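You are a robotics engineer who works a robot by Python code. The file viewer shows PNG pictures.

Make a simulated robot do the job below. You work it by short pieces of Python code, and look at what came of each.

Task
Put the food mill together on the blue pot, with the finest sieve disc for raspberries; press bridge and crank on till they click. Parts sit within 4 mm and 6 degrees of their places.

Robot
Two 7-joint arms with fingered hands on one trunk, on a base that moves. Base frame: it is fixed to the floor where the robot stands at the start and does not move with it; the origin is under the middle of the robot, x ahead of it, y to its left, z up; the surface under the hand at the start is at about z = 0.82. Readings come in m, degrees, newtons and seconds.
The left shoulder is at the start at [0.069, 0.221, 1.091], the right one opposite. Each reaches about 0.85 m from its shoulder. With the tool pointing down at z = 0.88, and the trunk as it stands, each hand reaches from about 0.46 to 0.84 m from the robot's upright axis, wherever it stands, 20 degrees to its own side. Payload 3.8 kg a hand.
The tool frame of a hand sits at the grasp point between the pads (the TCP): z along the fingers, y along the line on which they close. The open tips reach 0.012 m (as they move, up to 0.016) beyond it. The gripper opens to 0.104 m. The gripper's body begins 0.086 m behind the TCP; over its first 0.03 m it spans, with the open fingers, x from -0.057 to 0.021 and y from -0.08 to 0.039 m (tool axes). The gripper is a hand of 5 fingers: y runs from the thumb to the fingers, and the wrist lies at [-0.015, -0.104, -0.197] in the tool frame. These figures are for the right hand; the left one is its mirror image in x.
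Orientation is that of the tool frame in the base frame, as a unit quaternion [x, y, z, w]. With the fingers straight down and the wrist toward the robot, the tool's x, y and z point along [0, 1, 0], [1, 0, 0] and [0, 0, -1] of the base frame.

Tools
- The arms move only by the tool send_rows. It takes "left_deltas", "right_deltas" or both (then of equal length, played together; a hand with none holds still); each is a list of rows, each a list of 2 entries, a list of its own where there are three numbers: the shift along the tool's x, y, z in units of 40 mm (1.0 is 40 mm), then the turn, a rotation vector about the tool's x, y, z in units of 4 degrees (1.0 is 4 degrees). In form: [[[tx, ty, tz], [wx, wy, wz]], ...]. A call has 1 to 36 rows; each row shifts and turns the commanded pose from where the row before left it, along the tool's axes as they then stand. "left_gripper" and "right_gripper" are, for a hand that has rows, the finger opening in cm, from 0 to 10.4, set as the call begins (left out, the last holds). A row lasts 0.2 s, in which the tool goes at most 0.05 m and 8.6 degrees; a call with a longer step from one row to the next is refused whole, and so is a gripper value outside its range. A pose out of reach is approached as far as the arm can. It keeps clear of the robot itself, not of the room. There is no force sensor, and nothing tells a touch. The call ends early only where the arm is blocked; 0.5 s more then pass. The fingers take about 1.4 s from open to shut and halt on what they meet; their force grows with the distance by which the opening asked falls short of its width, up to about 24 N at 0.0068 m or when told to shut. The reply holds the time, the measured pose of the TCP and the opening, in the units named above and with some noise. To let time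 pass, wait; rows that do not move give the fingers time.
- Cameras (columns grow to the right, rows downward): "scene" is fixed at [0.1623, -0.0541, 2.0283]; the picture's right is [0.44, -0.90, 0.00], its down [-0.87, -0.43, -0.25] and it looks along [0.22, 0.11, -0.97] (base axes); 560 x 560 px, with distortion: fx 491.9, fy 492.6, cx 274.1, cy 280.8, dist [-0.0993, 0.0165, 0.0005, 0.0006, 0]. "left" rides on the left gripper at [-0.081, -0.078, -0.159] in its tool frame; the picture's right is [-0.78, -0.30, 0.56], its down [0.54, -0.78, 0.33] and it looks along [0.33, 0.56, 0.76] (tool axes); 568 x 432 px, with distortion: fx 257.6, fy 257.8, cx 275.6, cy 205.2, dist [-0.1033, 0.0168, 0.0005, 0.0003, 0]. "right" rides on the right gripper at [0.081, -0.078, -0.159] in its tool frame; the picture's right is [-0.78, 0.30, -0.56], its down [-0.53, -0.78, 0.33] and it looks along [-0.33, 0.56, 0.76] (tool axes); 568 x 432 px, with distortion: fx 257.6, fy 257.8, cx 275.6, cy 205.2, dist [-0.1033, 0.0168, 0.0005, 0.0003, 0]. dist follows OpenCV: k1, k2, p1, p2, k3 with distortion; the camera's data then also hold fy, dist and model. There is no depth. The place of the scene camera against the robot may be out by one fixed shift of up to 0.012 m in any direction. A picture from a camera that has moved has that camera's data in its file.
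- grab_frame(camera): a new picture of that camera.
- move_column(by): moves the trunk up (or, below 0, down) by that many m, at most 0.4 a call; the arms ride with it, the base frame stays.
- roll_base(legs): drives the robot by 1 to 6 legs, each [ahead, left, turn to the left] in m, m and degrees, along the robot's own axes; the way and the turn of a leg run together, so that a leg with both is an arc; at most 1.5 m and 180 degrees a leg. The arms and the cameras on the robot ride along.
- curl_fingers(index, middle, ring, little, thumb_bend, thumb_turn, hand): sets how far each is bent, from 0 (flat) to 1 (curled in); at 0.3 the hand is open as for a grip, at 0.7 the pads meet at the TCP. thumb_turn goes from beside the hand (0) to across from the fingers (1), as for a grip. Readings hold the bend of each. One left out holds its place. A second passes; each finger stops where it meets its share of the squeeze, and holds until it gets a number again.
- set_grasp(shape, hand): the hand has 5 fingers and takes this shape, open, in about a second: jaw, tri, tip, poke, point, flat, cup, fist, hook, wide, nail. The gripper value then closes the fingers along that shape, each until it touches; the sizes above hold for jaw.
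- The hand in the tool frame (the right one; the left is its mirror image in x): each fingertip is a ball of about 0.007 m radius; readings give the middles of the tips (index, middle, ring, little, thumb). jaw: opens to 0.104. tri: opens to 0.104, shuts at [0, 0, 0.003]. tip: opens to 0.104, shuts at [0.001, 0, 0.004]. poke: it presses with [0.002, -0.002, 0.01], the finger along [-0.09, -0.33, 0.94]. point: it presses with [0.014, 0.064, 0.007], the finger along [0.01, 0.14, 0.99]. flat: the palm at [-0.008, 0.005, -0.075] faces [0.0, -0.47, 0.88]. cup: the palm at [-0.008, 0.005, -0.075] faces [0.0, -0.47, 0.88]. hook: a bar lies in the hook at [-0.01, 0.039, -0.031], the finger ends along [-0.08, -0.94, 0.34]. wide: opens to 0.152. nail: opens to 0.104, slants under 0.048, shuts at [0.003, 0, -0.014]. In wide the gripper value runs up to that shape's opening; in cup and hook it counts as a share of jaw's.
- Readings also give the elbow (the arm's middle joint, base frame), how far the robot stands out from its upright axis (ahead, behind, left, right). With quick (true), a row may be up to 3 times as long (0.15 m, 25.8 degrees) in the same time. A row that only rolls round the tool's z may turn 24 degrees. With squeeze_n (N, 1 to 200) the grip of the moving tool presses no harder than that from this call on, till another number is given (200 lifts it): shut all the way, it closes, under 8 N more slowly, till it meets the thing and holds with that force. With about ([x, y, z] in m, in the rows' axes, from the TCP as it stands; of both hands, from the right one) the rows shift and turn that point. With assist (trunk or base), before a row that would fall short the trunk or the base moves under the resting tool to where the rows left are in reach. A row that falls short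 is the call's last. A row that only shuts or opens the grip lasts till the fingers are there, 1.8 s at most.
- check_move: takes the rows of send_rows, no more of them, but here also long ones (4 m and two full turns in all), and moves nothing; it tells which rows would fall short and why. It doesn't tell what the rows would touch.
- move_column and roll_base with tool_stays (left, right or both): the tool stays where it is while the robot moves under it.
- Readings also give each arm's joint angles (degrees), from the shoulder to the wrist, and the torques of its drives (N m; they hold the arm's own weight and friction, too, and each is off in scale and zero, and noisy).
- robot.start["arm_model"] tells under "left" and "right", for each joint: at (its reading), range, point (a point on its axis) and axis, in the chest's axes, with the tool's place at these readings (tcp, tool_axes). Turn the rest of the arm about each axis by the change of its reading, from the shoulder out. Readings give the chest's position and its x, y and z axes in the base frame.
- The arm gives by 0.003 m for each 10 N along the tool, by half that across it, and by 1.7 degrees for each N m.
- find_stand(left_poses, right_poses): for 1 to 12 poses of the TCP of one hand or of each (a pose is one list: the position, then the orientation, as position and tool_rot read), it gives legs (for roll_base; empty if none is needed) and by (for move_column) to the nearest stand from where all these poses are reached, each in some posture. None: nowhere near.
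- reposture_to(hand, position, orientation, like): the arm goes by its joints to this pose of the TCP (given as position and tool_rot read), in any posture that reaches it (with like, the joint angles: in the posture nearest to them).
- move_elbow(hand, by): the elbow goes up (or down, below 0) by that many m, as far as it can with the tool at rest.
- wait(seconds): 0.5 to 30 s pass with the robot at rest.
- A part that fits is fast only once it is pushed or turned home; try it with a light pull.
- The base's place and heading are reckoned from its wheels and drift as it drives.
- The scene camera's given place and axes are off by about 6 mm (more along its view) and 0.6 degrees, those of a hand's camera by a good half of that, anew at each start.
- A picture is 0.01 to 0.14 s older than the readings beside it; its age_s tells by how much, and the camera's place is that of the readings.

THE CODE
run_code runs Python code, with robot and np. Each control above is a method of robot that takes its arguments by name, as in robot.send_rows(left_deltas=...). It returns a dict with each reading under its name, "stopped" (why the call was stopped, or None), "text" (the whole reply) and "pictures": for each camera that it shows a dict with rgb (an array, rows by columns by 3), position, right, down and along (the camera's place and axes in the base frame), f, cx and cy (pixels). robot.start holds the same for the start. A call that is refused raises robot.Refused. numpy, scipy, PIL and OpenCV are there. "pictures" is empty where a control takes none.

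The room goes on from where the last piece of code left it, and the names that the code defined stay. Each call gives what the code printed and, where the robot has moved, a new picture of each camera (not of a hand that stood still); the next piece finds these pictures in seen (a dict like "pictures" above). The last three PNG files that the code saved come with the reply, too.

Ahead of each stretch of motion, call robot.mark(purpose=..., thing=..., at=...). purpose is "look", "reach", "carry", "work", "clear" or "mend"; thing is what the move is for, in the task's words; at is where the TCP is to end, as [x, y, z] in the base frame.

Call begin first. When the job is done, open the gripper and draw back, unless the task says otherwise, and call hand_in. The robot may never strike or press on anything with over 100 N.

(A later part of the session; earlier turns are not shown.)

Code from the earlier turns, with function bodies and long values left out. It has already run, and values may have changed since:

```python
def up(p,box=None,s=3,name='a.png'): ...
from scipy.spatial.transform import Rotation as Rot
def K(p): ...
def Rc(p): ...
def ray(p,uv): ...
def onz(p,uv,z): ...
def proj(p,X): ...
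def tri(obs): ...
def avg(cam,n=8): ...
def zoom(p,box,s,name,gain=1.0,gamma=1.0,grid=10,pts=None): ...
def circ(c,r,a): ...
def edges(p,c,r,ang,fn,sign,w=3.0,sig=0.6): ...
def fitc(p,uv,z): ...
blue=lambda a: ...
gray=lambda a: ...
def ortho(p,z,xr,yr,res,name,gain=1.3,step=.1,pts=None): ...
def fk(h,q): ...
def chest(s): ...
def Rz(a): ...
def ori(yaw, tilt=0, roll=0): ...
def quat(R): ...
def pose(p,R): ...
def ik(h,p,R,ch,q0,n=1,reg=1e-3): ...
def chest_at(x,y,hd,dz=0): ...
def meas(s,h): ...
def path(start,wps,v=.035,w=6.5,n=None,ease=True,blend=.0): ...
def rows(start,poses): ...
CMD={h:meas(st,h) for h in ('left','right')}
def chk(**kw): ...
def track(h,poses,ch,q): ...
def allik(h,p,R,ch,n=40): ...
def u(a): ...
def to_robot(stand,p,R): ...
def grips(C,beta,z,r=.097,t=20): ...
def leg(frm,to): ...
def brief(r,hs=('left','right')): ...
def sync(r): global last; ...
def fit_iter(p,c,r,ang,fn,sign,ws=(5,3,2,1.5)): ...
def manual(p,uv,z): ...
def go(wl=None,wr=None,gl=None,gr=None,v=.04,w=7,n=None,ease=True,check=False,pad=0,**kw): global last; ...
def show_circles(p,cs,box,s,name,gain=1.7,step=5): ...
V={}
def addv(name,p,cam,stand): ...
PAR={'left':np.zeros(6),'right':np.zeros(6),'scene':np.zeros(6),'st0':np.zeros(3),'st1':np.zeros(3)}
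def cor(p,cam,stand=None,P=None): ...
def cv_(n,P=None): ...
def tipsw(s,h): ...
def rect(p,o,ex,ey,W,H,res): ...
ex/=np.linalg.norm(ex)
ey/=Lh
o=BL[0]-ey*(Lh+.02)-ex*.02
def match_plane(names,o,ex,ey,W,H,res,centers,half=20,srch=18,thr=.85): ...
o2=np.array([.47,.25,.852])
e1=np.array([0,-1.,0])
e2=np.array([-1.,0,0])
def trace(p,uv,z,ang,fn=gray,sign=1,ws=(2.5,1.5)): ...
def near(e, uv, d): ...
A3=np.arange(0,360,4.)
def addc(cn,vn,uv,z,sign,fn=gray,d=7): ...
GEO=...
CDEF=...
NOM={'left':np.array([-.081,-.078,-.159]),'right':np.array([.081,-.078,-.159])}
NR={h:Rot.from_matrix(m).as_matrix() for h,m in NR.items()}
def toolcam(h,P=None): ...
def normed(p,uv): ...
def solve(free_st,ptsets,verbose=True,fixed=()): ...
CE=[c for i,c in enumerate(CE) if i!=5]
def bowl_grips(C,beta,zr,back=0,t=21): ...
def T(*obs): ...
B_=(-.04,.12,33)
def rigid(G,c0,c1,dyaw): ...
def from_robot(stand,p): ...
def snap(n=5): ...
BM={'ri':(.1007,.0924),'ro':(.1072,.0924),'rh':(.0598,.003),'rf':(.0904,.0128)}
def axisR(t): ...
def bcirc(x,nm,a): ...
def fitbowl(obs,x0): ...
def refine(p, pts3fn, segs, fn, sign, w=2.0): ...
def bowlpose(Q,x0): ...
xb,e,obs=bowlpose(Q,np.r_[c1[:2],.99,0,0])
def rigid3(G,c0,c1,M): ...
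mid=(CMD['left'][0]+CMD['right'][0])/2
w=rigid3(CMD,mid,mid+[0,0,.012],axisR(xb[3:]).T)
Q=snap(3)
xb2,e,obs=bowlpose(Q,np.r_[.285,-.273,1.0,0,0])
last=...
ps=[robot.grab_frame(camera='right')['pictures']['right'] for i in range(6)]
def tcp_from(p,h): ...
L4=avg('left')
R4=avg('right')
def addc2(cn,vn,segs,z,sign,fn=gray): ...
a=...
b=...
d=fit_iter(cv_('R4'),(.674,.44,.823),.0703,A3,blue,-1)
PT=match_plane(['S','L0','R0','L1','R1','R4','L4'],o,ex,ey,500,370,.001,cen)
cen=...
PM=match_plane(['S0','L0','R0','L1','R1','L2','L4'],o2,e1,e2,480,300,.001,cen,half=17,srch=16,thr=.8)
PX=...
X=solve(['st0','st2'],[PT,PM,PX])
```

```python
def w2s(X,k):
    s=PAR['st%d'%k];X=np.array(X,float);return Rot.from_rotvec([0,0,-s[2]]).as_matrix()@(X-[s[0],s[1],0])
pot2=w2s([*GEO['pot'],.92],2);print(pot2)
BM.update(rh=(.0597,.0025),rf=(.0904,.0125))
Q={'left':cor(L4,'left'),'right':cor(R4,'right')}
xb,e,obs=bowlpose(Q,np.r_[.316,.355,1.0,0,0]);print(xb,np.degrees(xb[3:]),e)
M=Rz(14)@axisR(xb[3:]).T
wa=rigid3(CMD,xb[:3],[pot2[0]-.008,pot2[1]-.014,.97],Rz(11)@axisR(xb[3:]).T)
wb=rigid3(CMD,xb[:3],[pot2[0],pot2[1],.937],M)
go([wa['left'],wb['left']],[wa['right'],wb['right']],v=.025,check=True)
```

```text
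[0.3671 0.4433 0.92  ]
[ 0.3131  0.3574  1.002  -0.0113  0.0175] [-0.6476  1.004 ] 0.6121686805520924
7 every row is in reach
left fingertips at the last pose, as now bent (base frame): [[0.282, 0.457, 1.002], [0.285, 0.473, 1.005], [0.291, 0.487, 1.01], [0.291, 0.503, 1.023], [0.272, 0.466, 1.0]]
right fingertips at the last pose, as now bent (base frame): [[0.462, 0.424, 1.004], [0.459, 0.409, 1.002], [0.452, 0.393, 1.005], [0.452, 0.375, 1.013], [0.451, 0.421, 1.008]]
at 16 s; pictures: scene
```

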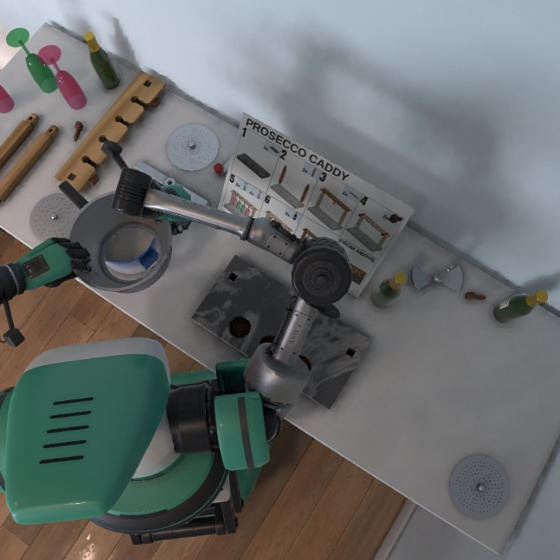

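```python
robot.mark(purpose='carry',thing='food mill bowl',at=[float(x) for x in wb['right'][0]-[0,0,.027]])
r=go([wa['left'],wb['left']],[wa['right'],wb['right']],v=.025)
Q=snap(4);xb,e,obs=bowlpose(Q,np.r_[pot2[:2],.937,0,0]);print(xb,np.degrees(xb[3:]),e,pot2)
for h in ('left','right'): print(h,(tcp_from(robot.grab_frame(camera=h)['pictures'][h],h)[0]-CMD[h][0])*1000)
show_circles(Q['left'],[(pot2,.0804),(pot2,.086)],(215,75,435,345),4,'a.png',1.6)
```

```text
t 18.8 stopped None base [-0.0424, 0.1172, 34.1] chest [-0.0156, 0.1314, 1.1019]
left [0.28   0.4641 1.0056] err mm [0.9 1.5 0.5] deg [-0.1  0.  -0.2] open 0.0001 q [-10.5, 112.5, 31.3, 135.5, 93.8, -23.6, 10.4] elbow [-0.1947, 0.595, 1.2029]
right [0.459  0.4182 1.007 ] err mm [ 0.1 -2.  -0.1] deg [-0.2 -0.3  0.1] open 0.0 q [126.5, 19.2, -102.6, 77.9, -83.6, 89.6, -71.9] elbow [0.395, 0.0602, 1.2078]
[0.367  0.4439 0.9366 0.0193 0.0072] [1.1032 0.4106] 0.8056799859185703 [0.3671 0.4433 0.92  ]
left [0.9639 1.3026 0.6902]
right [ 0.0861 -1.2896 -0.4076]
at 19 s; pictures: scene, right, left, a.png
```

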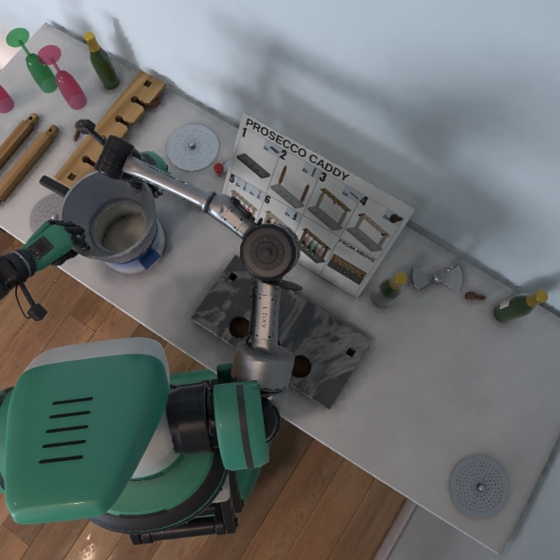

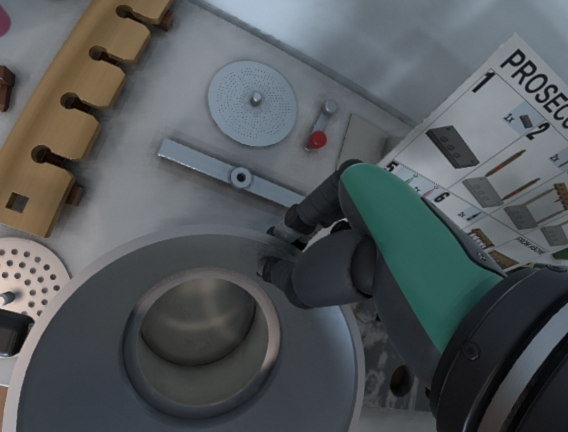

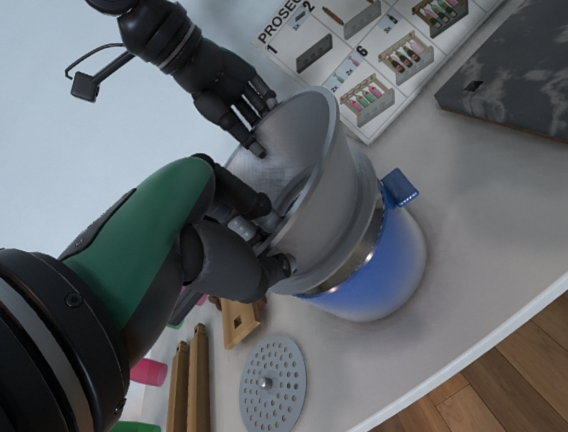

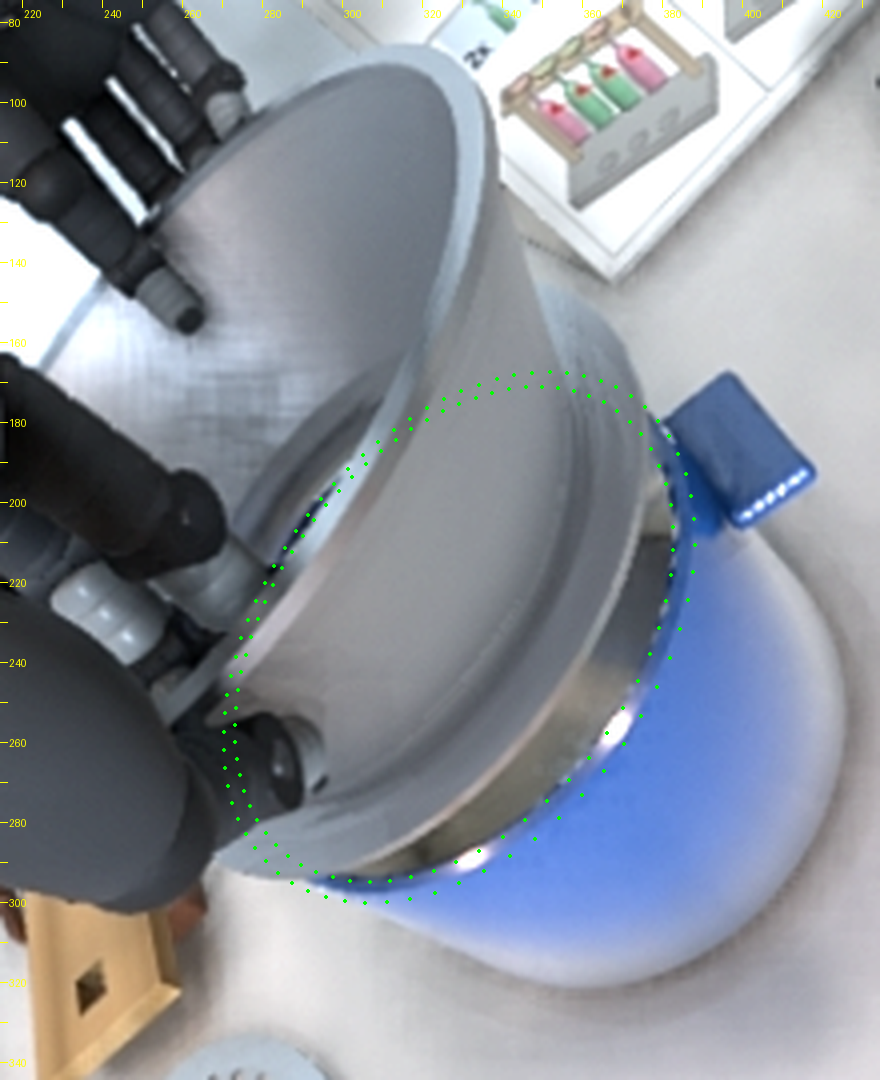

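```python
R5=avg('right');L5=avg('left');addv('R5',R5,'right',2);addv('L5',L5,'left',2)
wc=rigid3(CMD,xb[:3],[pot2[0],pot2[1],.9085],axisR(xb[3:]*.8).T)
r=go([wc['left']],[wc['right']],n=4)
Q=snap(4);xb,e,obs=bowlpose(Q,np.r_[pot2[:2],.91,0,0]);print(xb,np.degrees(xb[3:]),e,pot2)
show_circles(Q['left'],[(pot2,.086)],(215,75,435,345),4,'a.png',1.6)
```

```text
t 20.1 stopped None base [-0.0424, 0.1172, 34.1] chest [-0.0164, 0.1306, 1.1028]
left [0.2794 0.4626 0.9781] err mm [ 0.6 -0.5  2. ] deg [ 0.6 -0.2  0.1] open 0.0001 q [-13.3, 112.4, 27.9, 136.9, 82.5, -19.4, 17.7] elbow [-0.1925, 0.5978, 1.1957]
right [0.4596 0.4203 0.9821] err mm [ 1.  -0.4  2.3] deg [ 0.  -0.2  0.1] open 0.0 q [124.8, 18.7, -104.8, 78.6, -84.6, 87.2, -70.8] elbow [0.3979, 0.061, 1.1965]
[ 0.3671  0.445   0.909   0.0236 -0.0004] [ 1.3508 -0.022 ] 0.9171958456377879 [0.3671 0.4433 0.92  ]
at 20 s; pictures: scene, right, left, a.png
```

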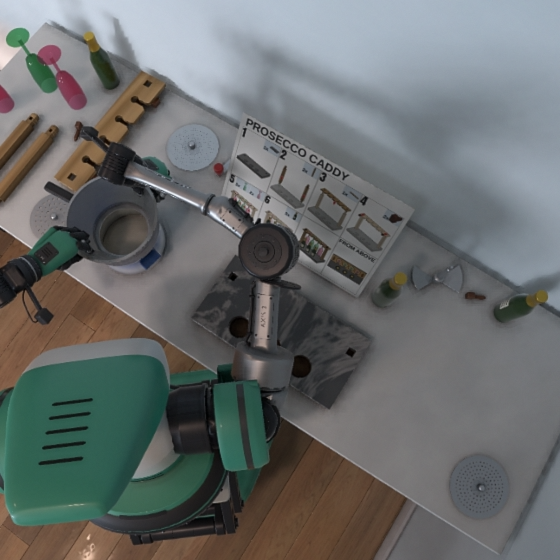

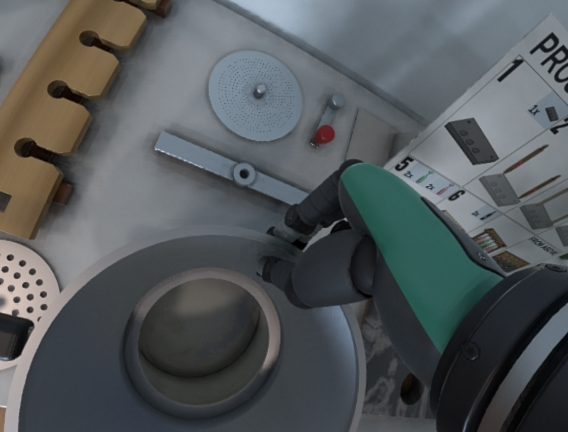

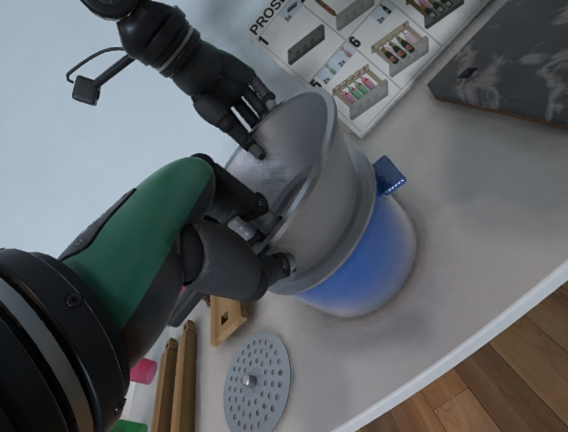

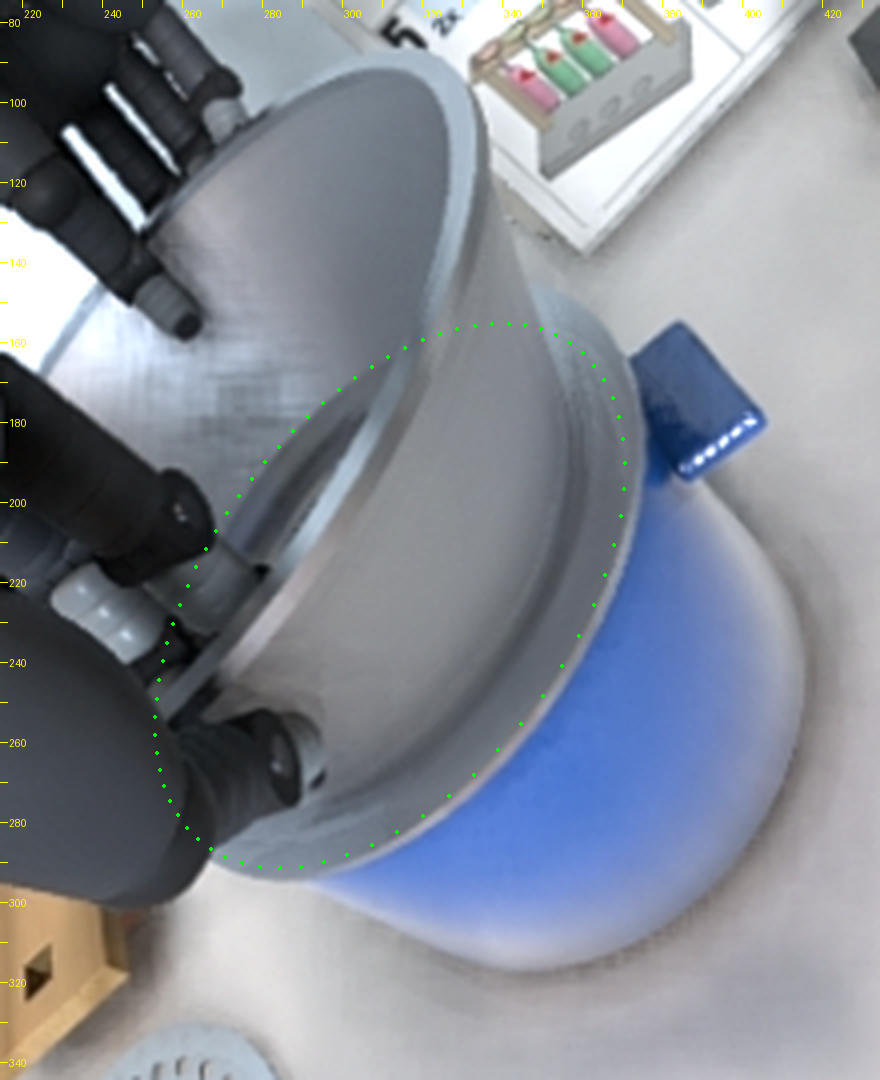

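```python
shaft=w2s(X[-1],2);print(shaft)
def back(h,d): return (CMD[h][0]-d*CMD[h][1][:,2],CMD[h][1])
for yaw in (-15,-25):
    Rb=ori(yaw);gb=np.r_[shaft[:2],.903]+.0025*Rb[:,0]
    wr=[back('right',.055),((.46,.28,1.07),ori(-18,-5)),((.47,0,1.07),ori(yaw,8)),((.53,-.22,1.065),ori(yaw,5)),(gb+[-.012,0,.10],Rb),(gb+[0,0,.06],Rb)]
    Ps=go(None,wr+[(gb,Rb)],check=True,v=.045)
    t=track('right',Ps['right'],chest(last),last['right_joint angles'])
    for x in t[::4]+[t[-1]]: print('  ',round(x[0],2),x[1].round(),x[2][3].round(2),x[2][5].round(2))
```

```text
[ 0.6284 -0.2862  0.9329]
23 right hand would fall short: row 11, 12, 13, 14, 15, 16 (row 11: joint 1, 6 at its end (1 is at the shoulder); short by 0.012 m and 1.0 degrees; another posture of the arm reaches the last pose; with assist the robot looks for a place from which the rows are in reach)
right fingertips at the last pose, as now bent (base frame): [[0.634, -0.281, 0.899], [0.631, -0.296, 0.9], [0.623, -0.313, 0.903], [0.62, -0.328, 0.915], [0.622, -0.282, 0.9]]
   0.0 [ 126.   18. -104.   75.  -83.   89.  -74.] [0.39 0.06 1.21] [0.43 0.39 1.23]
   0.0 [ 142.   35. -107.  102.  -87.  104.  -69.] [ 0.39 -0.04  1.25] [0.37 0.29 1.28]
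   0.0 [ 152.   68. -110.  131.  -97.  111.  -78.] [ 0.36 -0.19  1.19] [0.35 0.13 1.26]
   0.0 [ 115.  109.  -63.  142. -107.  107. -110.] [ 0.24 -0.31  1.09] [ 0.35 -0.04  1.25]
   0.0 [ 117.  125.  -69.  122. -108.   92. -142.] [ 0.16 -0.32  1.07] [ 0.41 -0.2   1.25]
   0.0 [ 113.  116.  -85.   96. -111.   73. -151.] [ 0.21 -0.32  1.08] [ 0.52 -0.27  1.16]
   0.0 [ 111.  118.  -94.   98. -113.   63. -148.] [ 0.2  -0.32  1.07] [ 0.52 -0.27  1.1 ]
23 right hand would fall short: row 11, 12, 13, 14, 15, 16, 17 (row 11: joint 1, 6 at its end (1 is at the shoulder); short by 0.032 m and 2.0 degrees; another posture of the arm reaches the last pose; with assist the robot looks for a place from which the rows are in reach)
right fingertips at the last pose, as now bent (base frame): [[0.635, -0.281, 0.899], [0.629, -0.296, 0.9], [0.619, -0.311, 0.903], [0.614, -0.325, 0.915], [0.623, -0.281, 0.9]]
   0.0 [ 126.   18. -104.   75.  -83.   89.  -74.] [0.39 0.06 1.21] [0.43 0.39 1.23]
   0.0 [ 142.   35. -107.  102.  -87.  104.  -69.] [ 0.39 -0.04  1.25] [0.37 0.29 1.28]
   0.0 [ 155.   64. -113.  129.  -95.  113.  -72.] [ 0.36 -0.18  1.21] [0.35 0.14 1.26]
   0.0 [  73.  117.  -29.  141. -100.  100.  -95.] [ 0.21 -0.3   1.17] [ 0.35 -0.02  1.25]
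   0.0 [  85.  133.  -53.  123. -101.   79. -125.] [ 0.13 -0.32  1.16] [ 0.41 -0.18  1.25]
   0.0 [  79.  119.  -67.   98. -105.   64. -134.] [ 0.2  -0.31  1.15] [ 0.53 -0.25  1.16]
   0.0 [  78.  118.  -76.   99. -109.   55. -128.] [ 0.21 -0.31  1.15] [ 0.53 -0.25  1.1 ]
at 20 s; pictures: scene
```

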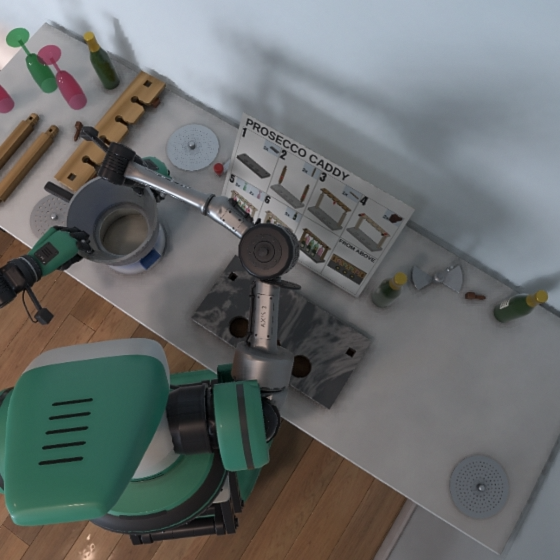

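```python
Rb=ori(-15);gb=np.r_[shaft[:2],.903]+.0025*Rb[:,0]
def short(wl=None,wr=None,**k):
    import io,contextlib
    f=io.StringIO()
    with contextlib.redirect_stdout(f): Ps=go(wl,wr,check=True,**k)
    return f.getvalue().split('\n')[0][:170],Ps
for xm,ym,tm in [(.52,0,10),(.52,10,10),(.52,10,20),(.53,20,10),(.52,-10,20),(.52,0,25)]:
    wr=[back('right',.055),((.48,.28,1.055),ori(-10,-5)),((xm,0,1.05),ori(ym,tm)),((.55,-.2,1.06),ori(-8,tm)),(gb+[-.012,0,.10],Rb),(gb+[0,0,.06],Rb)]
    print(xm,ym,tm,short(None,wr+[(gb,Rb)],v=.045)[0])
```

```text
0.52 0 10 23 every row is in reach
0.52 10 10 23 every row is in reach
0.52 10 20 23 right hand would fall short: row 12 (row 12: joint 4 at its end (1 is at the shoulder); short by 0.041 m and 4.0 degrees; another posture of the arm reaches the last p
0.53 20 10 23 every row is in reach
0.52 -10 20 23 right hand would fall short: row 12 (row 12: joint 4 at its end (1 is at the shoulder); short by 0.021 m and 2.0 degrees; another posture of the arm reaches the last p
0.52 0 25 24 right hand would fall short: row 11, 12, 13 (row 11: joint 4 at its end (1 is at the shoulder); short by 0.026 m and 3.0 degrees; another posture of the arm reaches th
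at 20 s; pictures: scene
```

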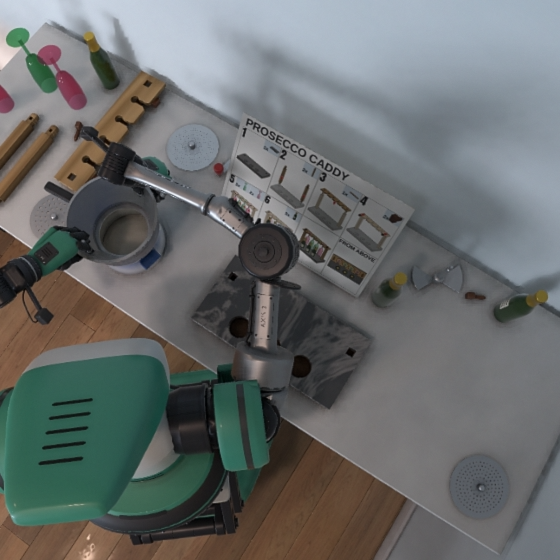

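```python
Z=[[[0,0,0],[0,0,0]]]
robot.mark(purpose='clear',thing='food mill bowl',at=[float(x) for x in back('right',.055)[0]])
r=robot.send_rows(left_deltas=Z,right_deltas=Z,left_gripper=4.5,right_gripper=4.5);last=r
wr=[back('right',.055),((.48,.28,1.055),ori(-10,-5)),((.52,0,1.05),ori(0,10)),((.55,-.2,1.06),ori(-8,10)),(gb+[-.012,0,.10],Rb),(gb+[0,0,.06],Rb)]
pr=path(CMD['right'],wr,v=.043)
pl=path(CMD['left'],[back('left',.055),((.275,.465,1.08),ori(-18,8))],v=.03);pl+=[pl[-1]]*(len(pr)-len(pl))
def play(pl=None,pr=None,gl=None,gr=None,check=False,**kw):
    global last
    Ps={h:x for h,x in (('left',pl),('right',pr)) if x is not None}
    n=max(map(len,Ps.values()));Ps={h:x+[x[-1]]*(n-len(x)) for h,x in Ps.items()}
    a={h+'_deltas':rows(CMD[h],x) for h,x in Ps.items()}
    t=robot.check_move(**a)['text']
    if check or not t.startswith('every row'): print(n,t[:500]);return None
    if gl is not None: a['left_gripper']=gl
    if gr is not None: a['right_gripper']=gr
    r=robot.send_rows(**a,**kw);last=r
    for h in Ps: CMD[h]=Ps[h][-1]
    brief(r,Ps.keys())
    if r['stopped']: print(r['text'][:400]);sync(r)
    return r
robot.mark(purpose='reach',thing='food mill blade',at=[float(x) for x in gb])
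r=play(pl,pr)
```

```text
t 27.4 stopped None base [-0.0424, 0.1172, 34.1] chest [-0.0165, 0.1306, 1.103]
left [0.2755 0.4655 1.0818] err mm [0.5 0.5 1.8] deg [-0.   0.1 -0.2] open 0.045 q [-10.2, 122.5, 44.2, 120.1, 128.6, -44.7, -5.3] elbow [-0.1673, 0.5786, 1.2494]
right [ 0.6292 -0.2844  0.9652] err mm [ 0.1 -0.6  2.2] deg [ 0.3  0.  -0.1] open 0.0449 q [136.8, 116.4, -98.2, 95.7, -119.3, 81.0, -155.8] elbow [0.2232, -0.3048, 1.0293]
at 27 s; pictures: scene, right, left
```

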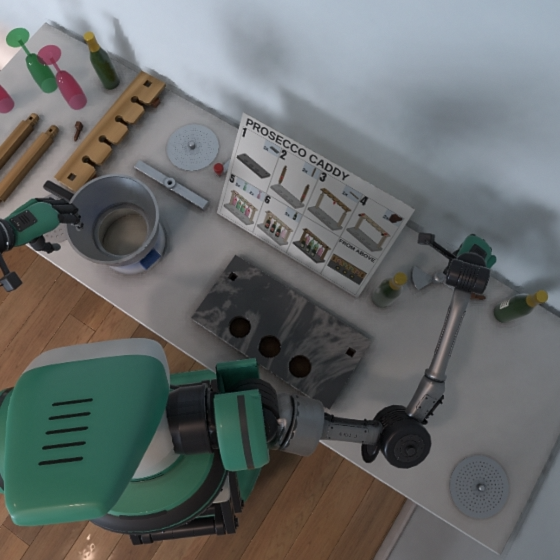

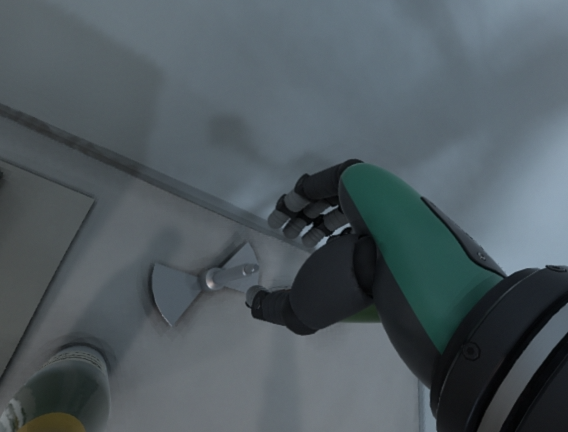

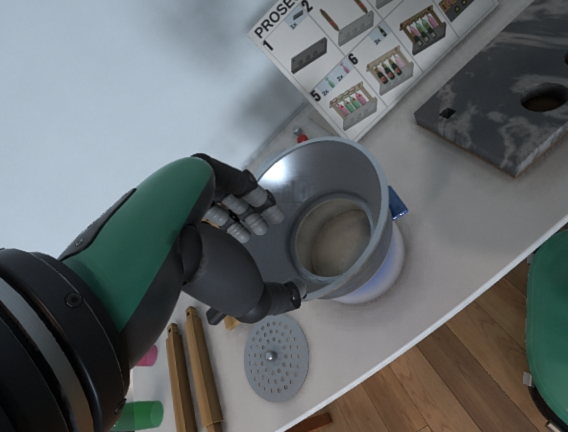

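```python
R6=avg('right');L6=avg('left');S6=avg('scene',5);addv('R6',R6,'right',2);addv('L6',L6,'left',2);addv('S6',S6,'scene',None)
Rq=cor(R6,'right');Lq=cor(L6,'left')
pts=proj(Rq,[[*shaft[:2],z] for z in (.82,.845,.87,.9,.918,.933)])
zoom(Rq,(140,230,280,340),8,'a.png',2.2,pts=pts)
x0=np.r_[pot2[:2],.909,0,0]
zoom(Lq,(240,125,420,315),5.5,'b.png',1.6,pts=np.vstack([proj(Lq,bcirc(x0,nm,np.arange(0,360,6.))) for nm in ('ri','ro','rh')]))
xw=np.r_[GEO['pot'],.909,0,0]
zoom(cv_('S6'),(40,165,175,285),8,'c.png',1.4,pts=np.vstack([proj(cv_('S6'),bcirc(xw,nm,np.arange(0,360,6.))) for nm in ('ri','rh')]))
```

```text
at 27 s; pictures: a.png, b.png, c.png
```

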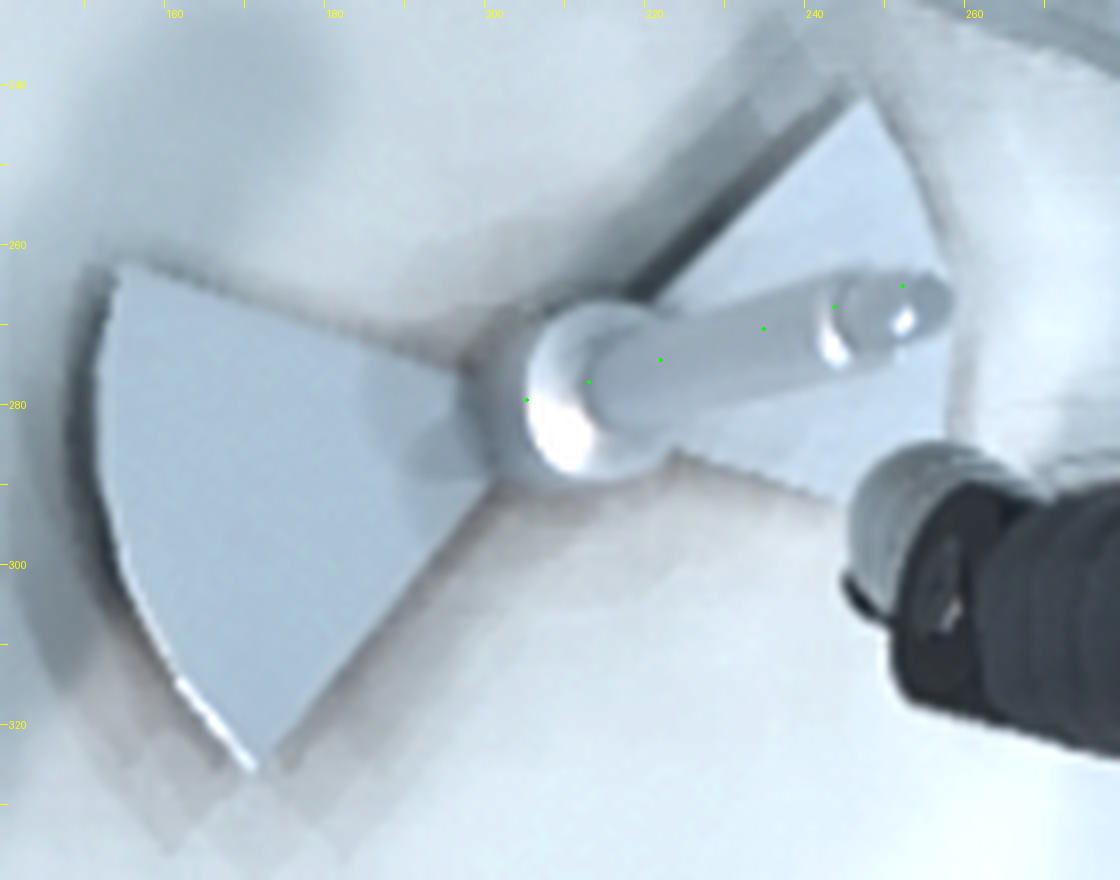

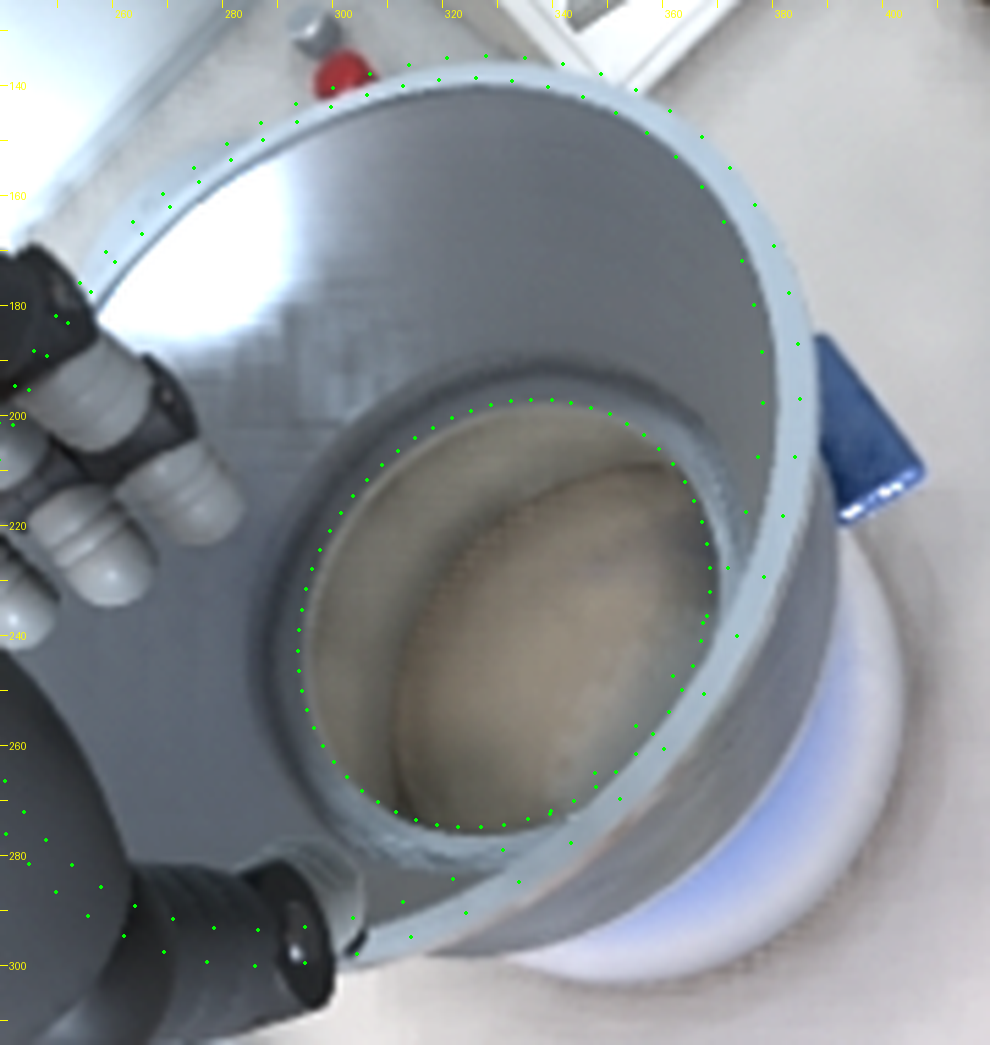

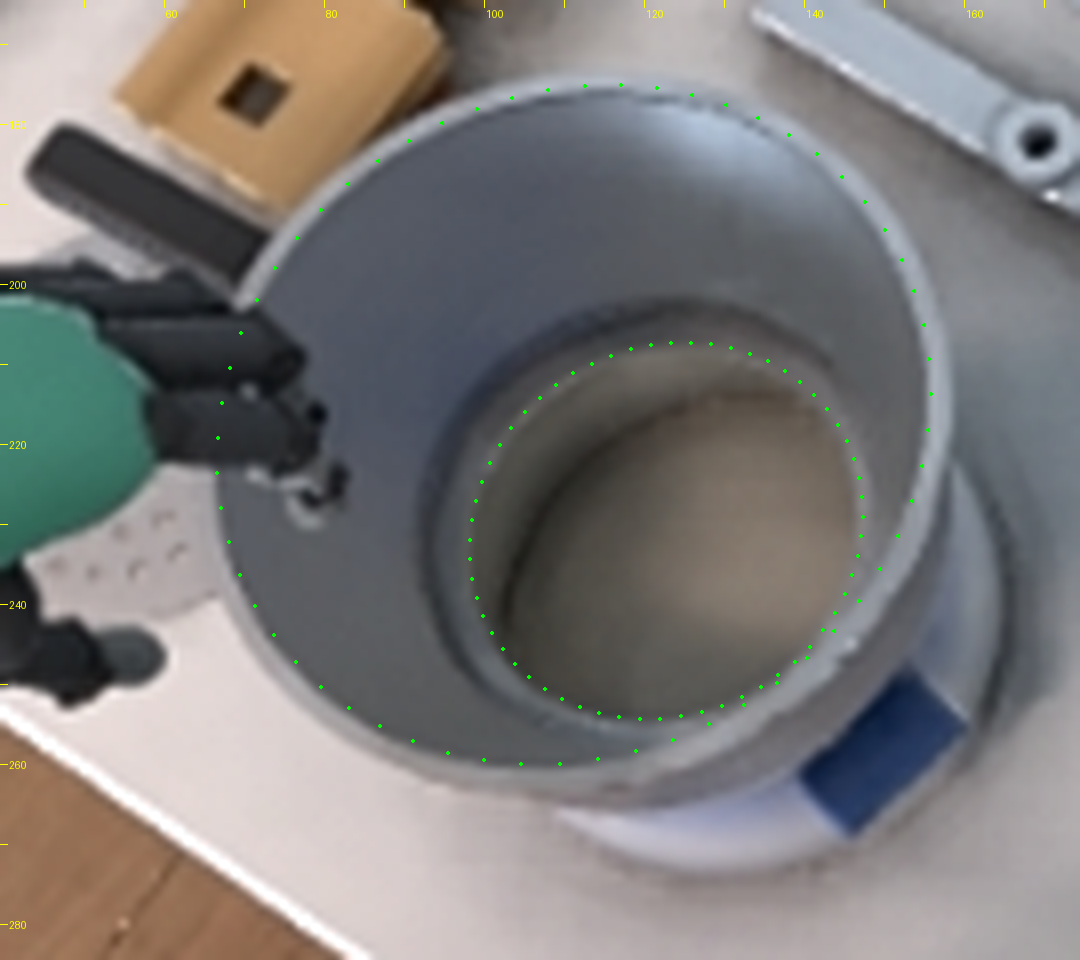

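```python
PX[-1].append(('R6',(254.3,267.3)))
Xs,e=tri([(cv_(n),uv) for n,uv in PX[-1]]);print(w2s(Xs,2),e)
for z in (.93,.933,.936): print(z,onz(Rq,(254.3,267.3),z))
for z in (.82,.825): print(z,onz(Rq,[(154.5,262),(171,326),(247.5,241.5),(207.5,280.5)],z))
for z in (.845,.85,.855): print(z,manual(Rq,[(205.3,279),(214,266.8),(211,289),(223,286)],z))
for z in (.915,.92): print(z,manual(Rq,[(241,269.5),(246,263.3),(245,275.7),(251,274)],z))
```

```text
[ 0.6278 -0.2867  0.9332] [array([ 1.1, -0.5]), array([0.4, 0.1]), array([ 0.1, -0.4]), array([-1.4, -1.2])]
0.93 [ 0.6279 -0.2898  0.93  ]
0.933 [ 0.6271 -0.2882  0.933 ]
0.936 [ 0.6264 -0.2866  0.936 ]
0.82 [[ 0.6354 -0.226   0.82  ]
 [ 0.5742 -0.2586  0.82  ]
 [ 0.688  -0.3335  0.82  ]
 [ 0.6278 -0.2889  0.82  ]]
0.825 [[ 0.6345 -0.2254  0.825 ]
 [ 0.5743 -0.2575  0.825 ]
 [ 0.6862 -0.3311  0.825 ]
 [ 0.627  -0.2873  0.825 ]]
0.845 [ 0.628  -0.2893  0.0122]
0.85 [ 0.6271 -0.2874  0.012 ]
0.855 [ 0.6262 -0.2856  0.0118]
0.915 [ 0.6281 -0.2906  0.0056]
0.92 [ 0.6269 -0.2881  0.0055]
at 27 s; pictures: none, as the robot has not moved
```

```python
gb=np.array([.6272,-.2877,.904])+.0025*Rb[:,0]
r=play(None,path(CMD['right'],[(gb,Rb)],v=.025),gr=3.6)
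def tcp(h): return tcp_from(robot.grab_frame(camera=h)['pictures'][h],h)
print((tcp('right')[0]-gb)*1000)
r=robot.send_rows(right_deltas=Z,right_gripper=0,squeeze_n=15);last=r
brief(r,['right']);print(r['right_fingertips'],r['right_bend'])
R7=avg('right',5);Rq=cor(R7,'right')
zoom(Rq,(140,170,330,340),6,'a.png',2.2,pts=proj(Rq,[[.6272,-.2877,z] for z in (.82,.85,.9,.92,.933)]))
```

```text
t 28.6 stopped None base [-0.0424, 0.1172, 34.1] chest [-0.0139, 0.1318, 1.099]
right [ 0.6284 -0.2874  0.9053] err mm [ 0.6 -2.1  1.3] deg [ 0.3  0.  -0.1] open 0.0355 q [134.1, 120.3, -104.2, 97.3, -120.3, 72.4, -153.6] elbow [0.2068, -0.3064, 1.0206]
[ 0.2064 -2.0388 -0.9764]
t 30.3 stopped None base [-0.0424, 0.1172, 34.1] chest [-0.0137, 0.1319, 1.099]
right [ 0.6287 -0.2871  0.9056] err mm [ 0.9 -1.8  1.6] deg [ 0.3  0.  -0.1] open 0.0043 q [134.2, 120.3, -104.2, 97.3, -120.2, 72.4, -153.6] elbow [0.2068, -0.3064, 1.0206]
[[0.0054, 0.0069, 0.0044], [-0.0114, 0.0091, 0.0037], [-0.028, 0.0027, -0.0001], [-0.0432, 0.005, -0.0124], [0.0003, -0.0138, 0.003]] [0.69, 0.68, 0.71, 0.71, 0.66, 1.0]
at 30 s; pictures: scene, right, a.png
```

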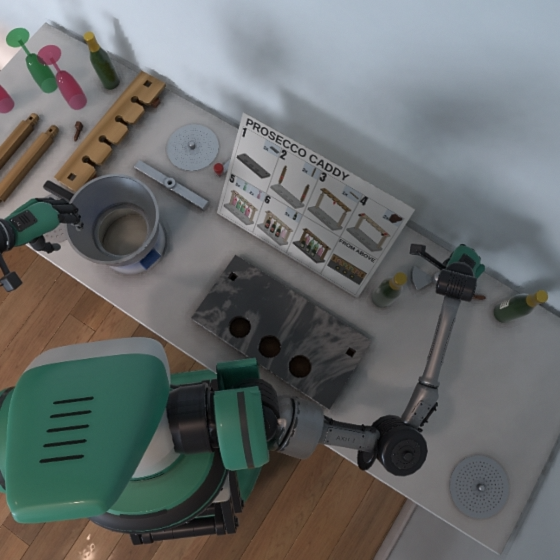

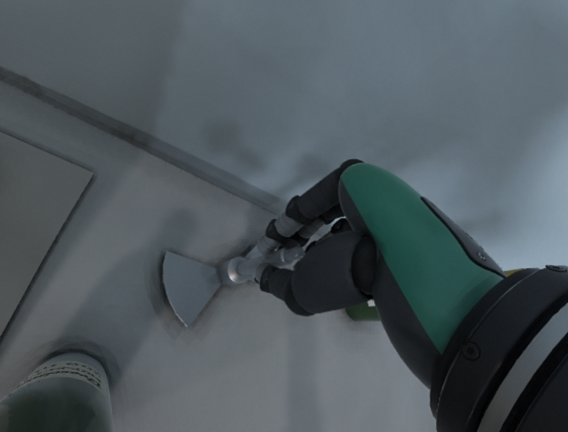

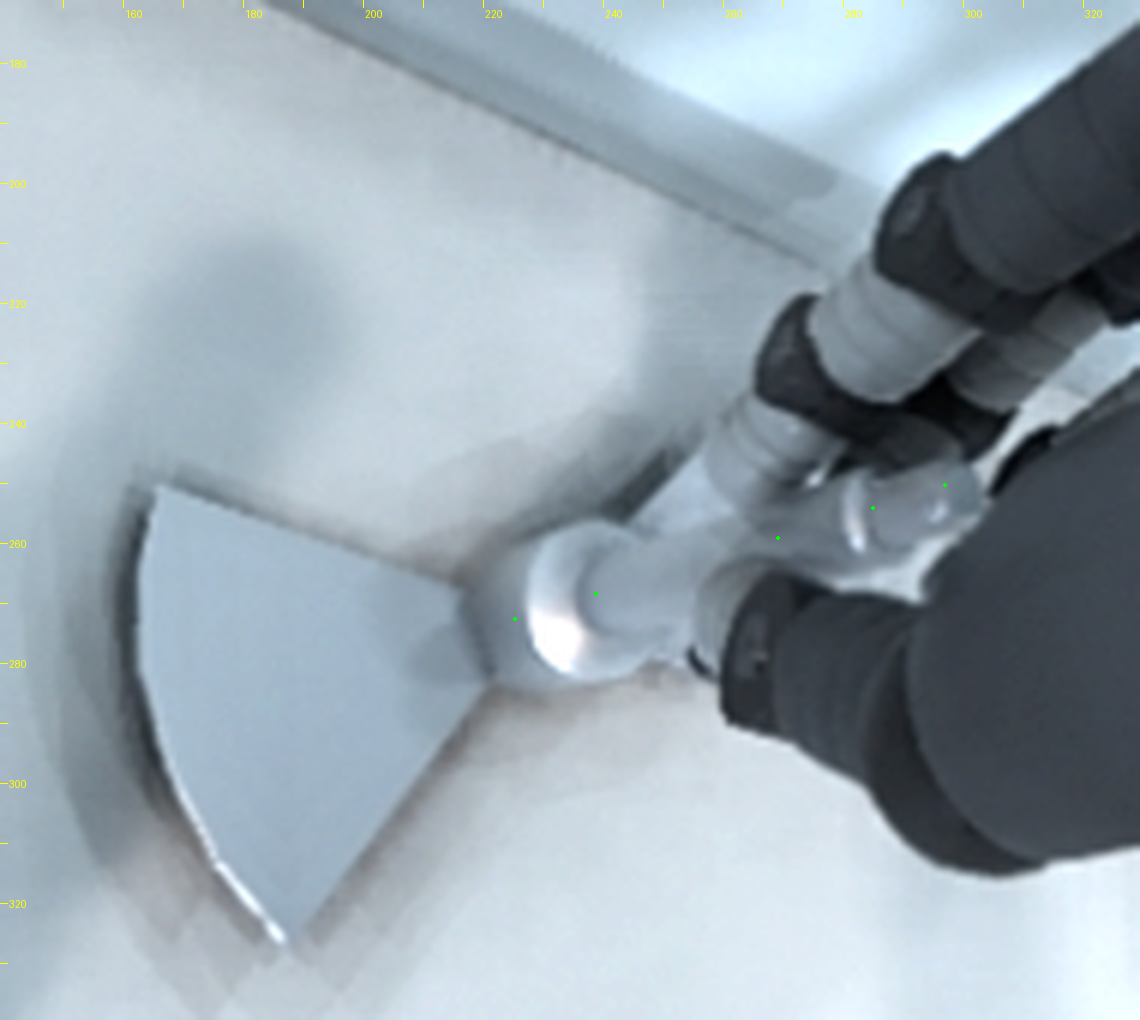

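```python
def curstand(s=None):
    s=s or last;cp_,cR_=chest(s);hd=np.degrees(np.arctan2(cR_[1,1],cR_[0,1]))-90
    return (s['robot x, y, heading'][0],s['robot x, y, heading'][1],hd)
Bc=curstand();print(Bc)
def asif(B2,p,R):
    a,b=to_robot(B2,p,R);return from_robot(Bc,a),Rz(Bc[2])@b
def chk2(pl=None,pr=None):
    Ps={h:x for h,x in (('left',pl),('right',pr)) if x is not None};n=max(map(len,Ps.values()))
    return robot.check_move(**{h+'_deltas':rows(CMD[h],x+[x[-1]]*(n-len(x))) for h,x in Ps.items()})['text'].split('\n')[0][:230]
for B2 in [(.018,.414,-12),(.02,.43,-6),(.01,.40,-18)]:
    f=lambda p,R:asif(B2,p,R);print(B2,to_robot(B2,(.362,.443,0),np.eye(3))[0])
    wl=[f((.66,.44,1.02),ori(-50)),f((.67,.441,.838),ori(-50)),f((.6,.441,1.06),ori(-70)),f((.362,.443,1.06),ori(-90)),f((.362,.443,.925),ori(-90))]
    print(' disc',chk2(path(CMD['left'],wl,v=.06,w=12)))
    wl=[f((.60,.42,1.06),ori(-65)),f((.705,.319,.835),ori(-65,5)),f((.6,.42,1.06),ori(-70)),f((.362,.443,1.06),ori(-90))]
    print(' crank',chk2(path(CMD['left'],wl,v=.06,w=12)))
    for yr in (-30,-60):
        wr=[((.58,-.32,1.04),Rb),f((.40,.10,1.05),ori(-20)),f((.362,.33,1.12),ori(yr)),f((.362,.443,1.12),ori(yr)),f((.362,.443,.997),ori(yr))]
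        print(' blade',yr,chk2(path(CMD['left'],[f((.56,.60,1.08),ori(-60))],v=.06),path(CMD['right'],wr,v=.06,w=12)))
zoom(R5,(290,60,440,190),7,'a.png',1.7)
```

```text
(-0.0424, 0.1172, np.float64(33.93161257915712))
(0.018, 0.414, -12) [0.3305 0.0999 0.    ]
 disc every row is in reach
 crank left hand would fall short: row 5, 6, 7, 8, 9 (row 5: joint 1, 2 at its end (1 is at the shoulder); short by 0.011 m and 0.0 degrees; another posture of the arm reaches the last pose; with assist the robot looks for a place from w
 blade -30 every row is in reach
 blade -60 every row is in reach
(0.02, 0.43, -6) [0.3388 0.0487 0.    ]
 disc left hand would fall short: row 7 (row 7: joint 1, 2 at its end (1 is at the shoulder); short by 0.019 m and 0.0 degrees; another posture of the arm reaches the last pose; with assist the robot looks for a place from which the row
 crank left hand would fall short: row 4, 5, 6, 7, 8, 9, 10, 11, 12 (row 4: joint 1, 2 at its end (1 is at the shoulder); short by 0.031 m and 0.0 degrees; another posture of the arm reaches the last pose; with assist the robot looks for
 blade -30 right hand would fall short: row 18, 19 (row 18: the arm would meet the robot's body; short by 0.035 m and 0.0 degrees; another posture of the arm reaches the last pose; with assist the robot looks for a place from which the rows 
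 blade -60 every row is in reach
(0.01, 0.4, -18) [0.3215 0.1497 0.    ]
 disc left hand would fall short: row 18 (row 18: joint 4 at its end (1 is at the shoulder); short by 0.041 m and 0.0 degrees; the last pose is in reach with the trunk moved by 0.05 m; with assist the robot looks for a place from which 
 crank every row is in reach
 blade -30 every row is in reach
 blade -60 every row is in reach
at 30 s; pictures: scene, a.png
```

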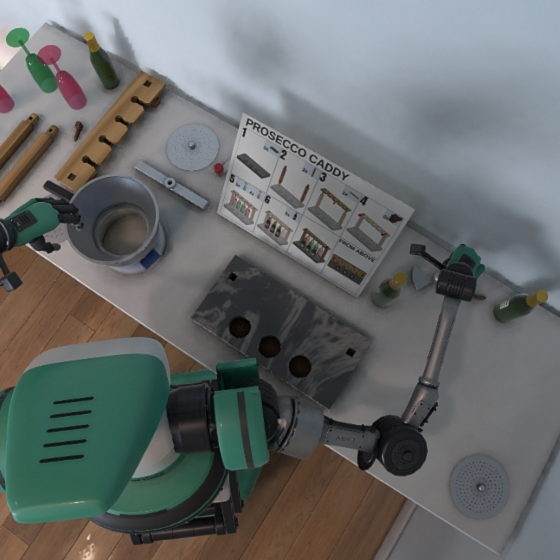

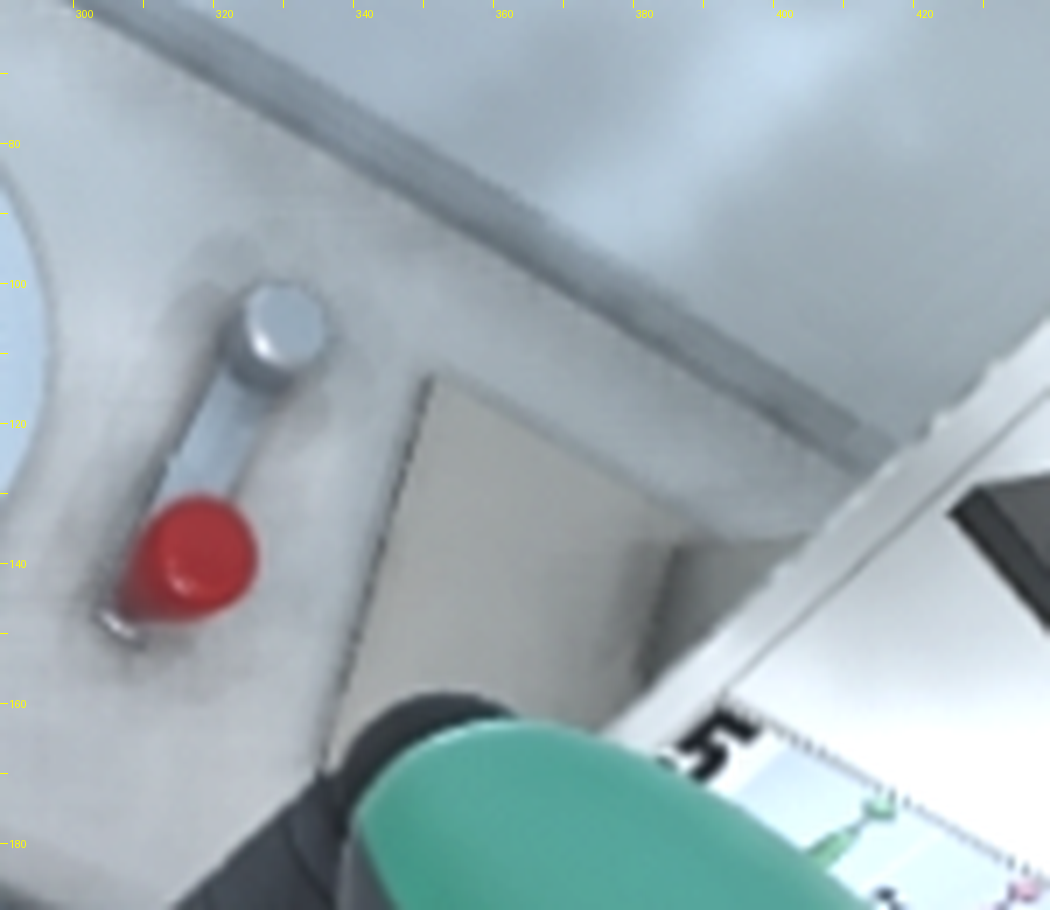

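```python
robot.mark(purpose='carry',thing='food mill blade',at=[.366,.443,.998])
r=play(None,path(CMD['right'],[(gb+[0,0,.035],Rb),((.585,-.315,1.02),ori(-20))],v=.03))
print(r['right_fingertips'],r['right_bend'])
R8=avg('right',5)
zoom(R8,(140,170,330,340),6,'a.png',2.2)
```

```text
t 32.0 stopped None base [-0.0424, 0.1172, 34.1] chest [-0.0153, 0.1304, 1.1017]
right [ 0.5865 -0.3163  1.0215] err mm [ 1.5 -1.3  1.5] deg [ 0.1 -0.1 -0.1] open 0.0019 q [136.8, 118.6, -86.2, 98.7, -120.5, 92.8, -156.8] elbow [0.2135, -0.3086, 1.0281]
[[0.0056, 0.0018, 0.0022], [-0.0132, 0.0097, 0.0051], [-0.0275, 0.0021, -0.0002], [-0.0422, 0.0031, -0.012], [0.001, -0.006, 0.0009]] [0.72, 0.67, 0.71, 0.71, 0.69, 1.0]
at 32 s; pictures: scene, right, a.png
```

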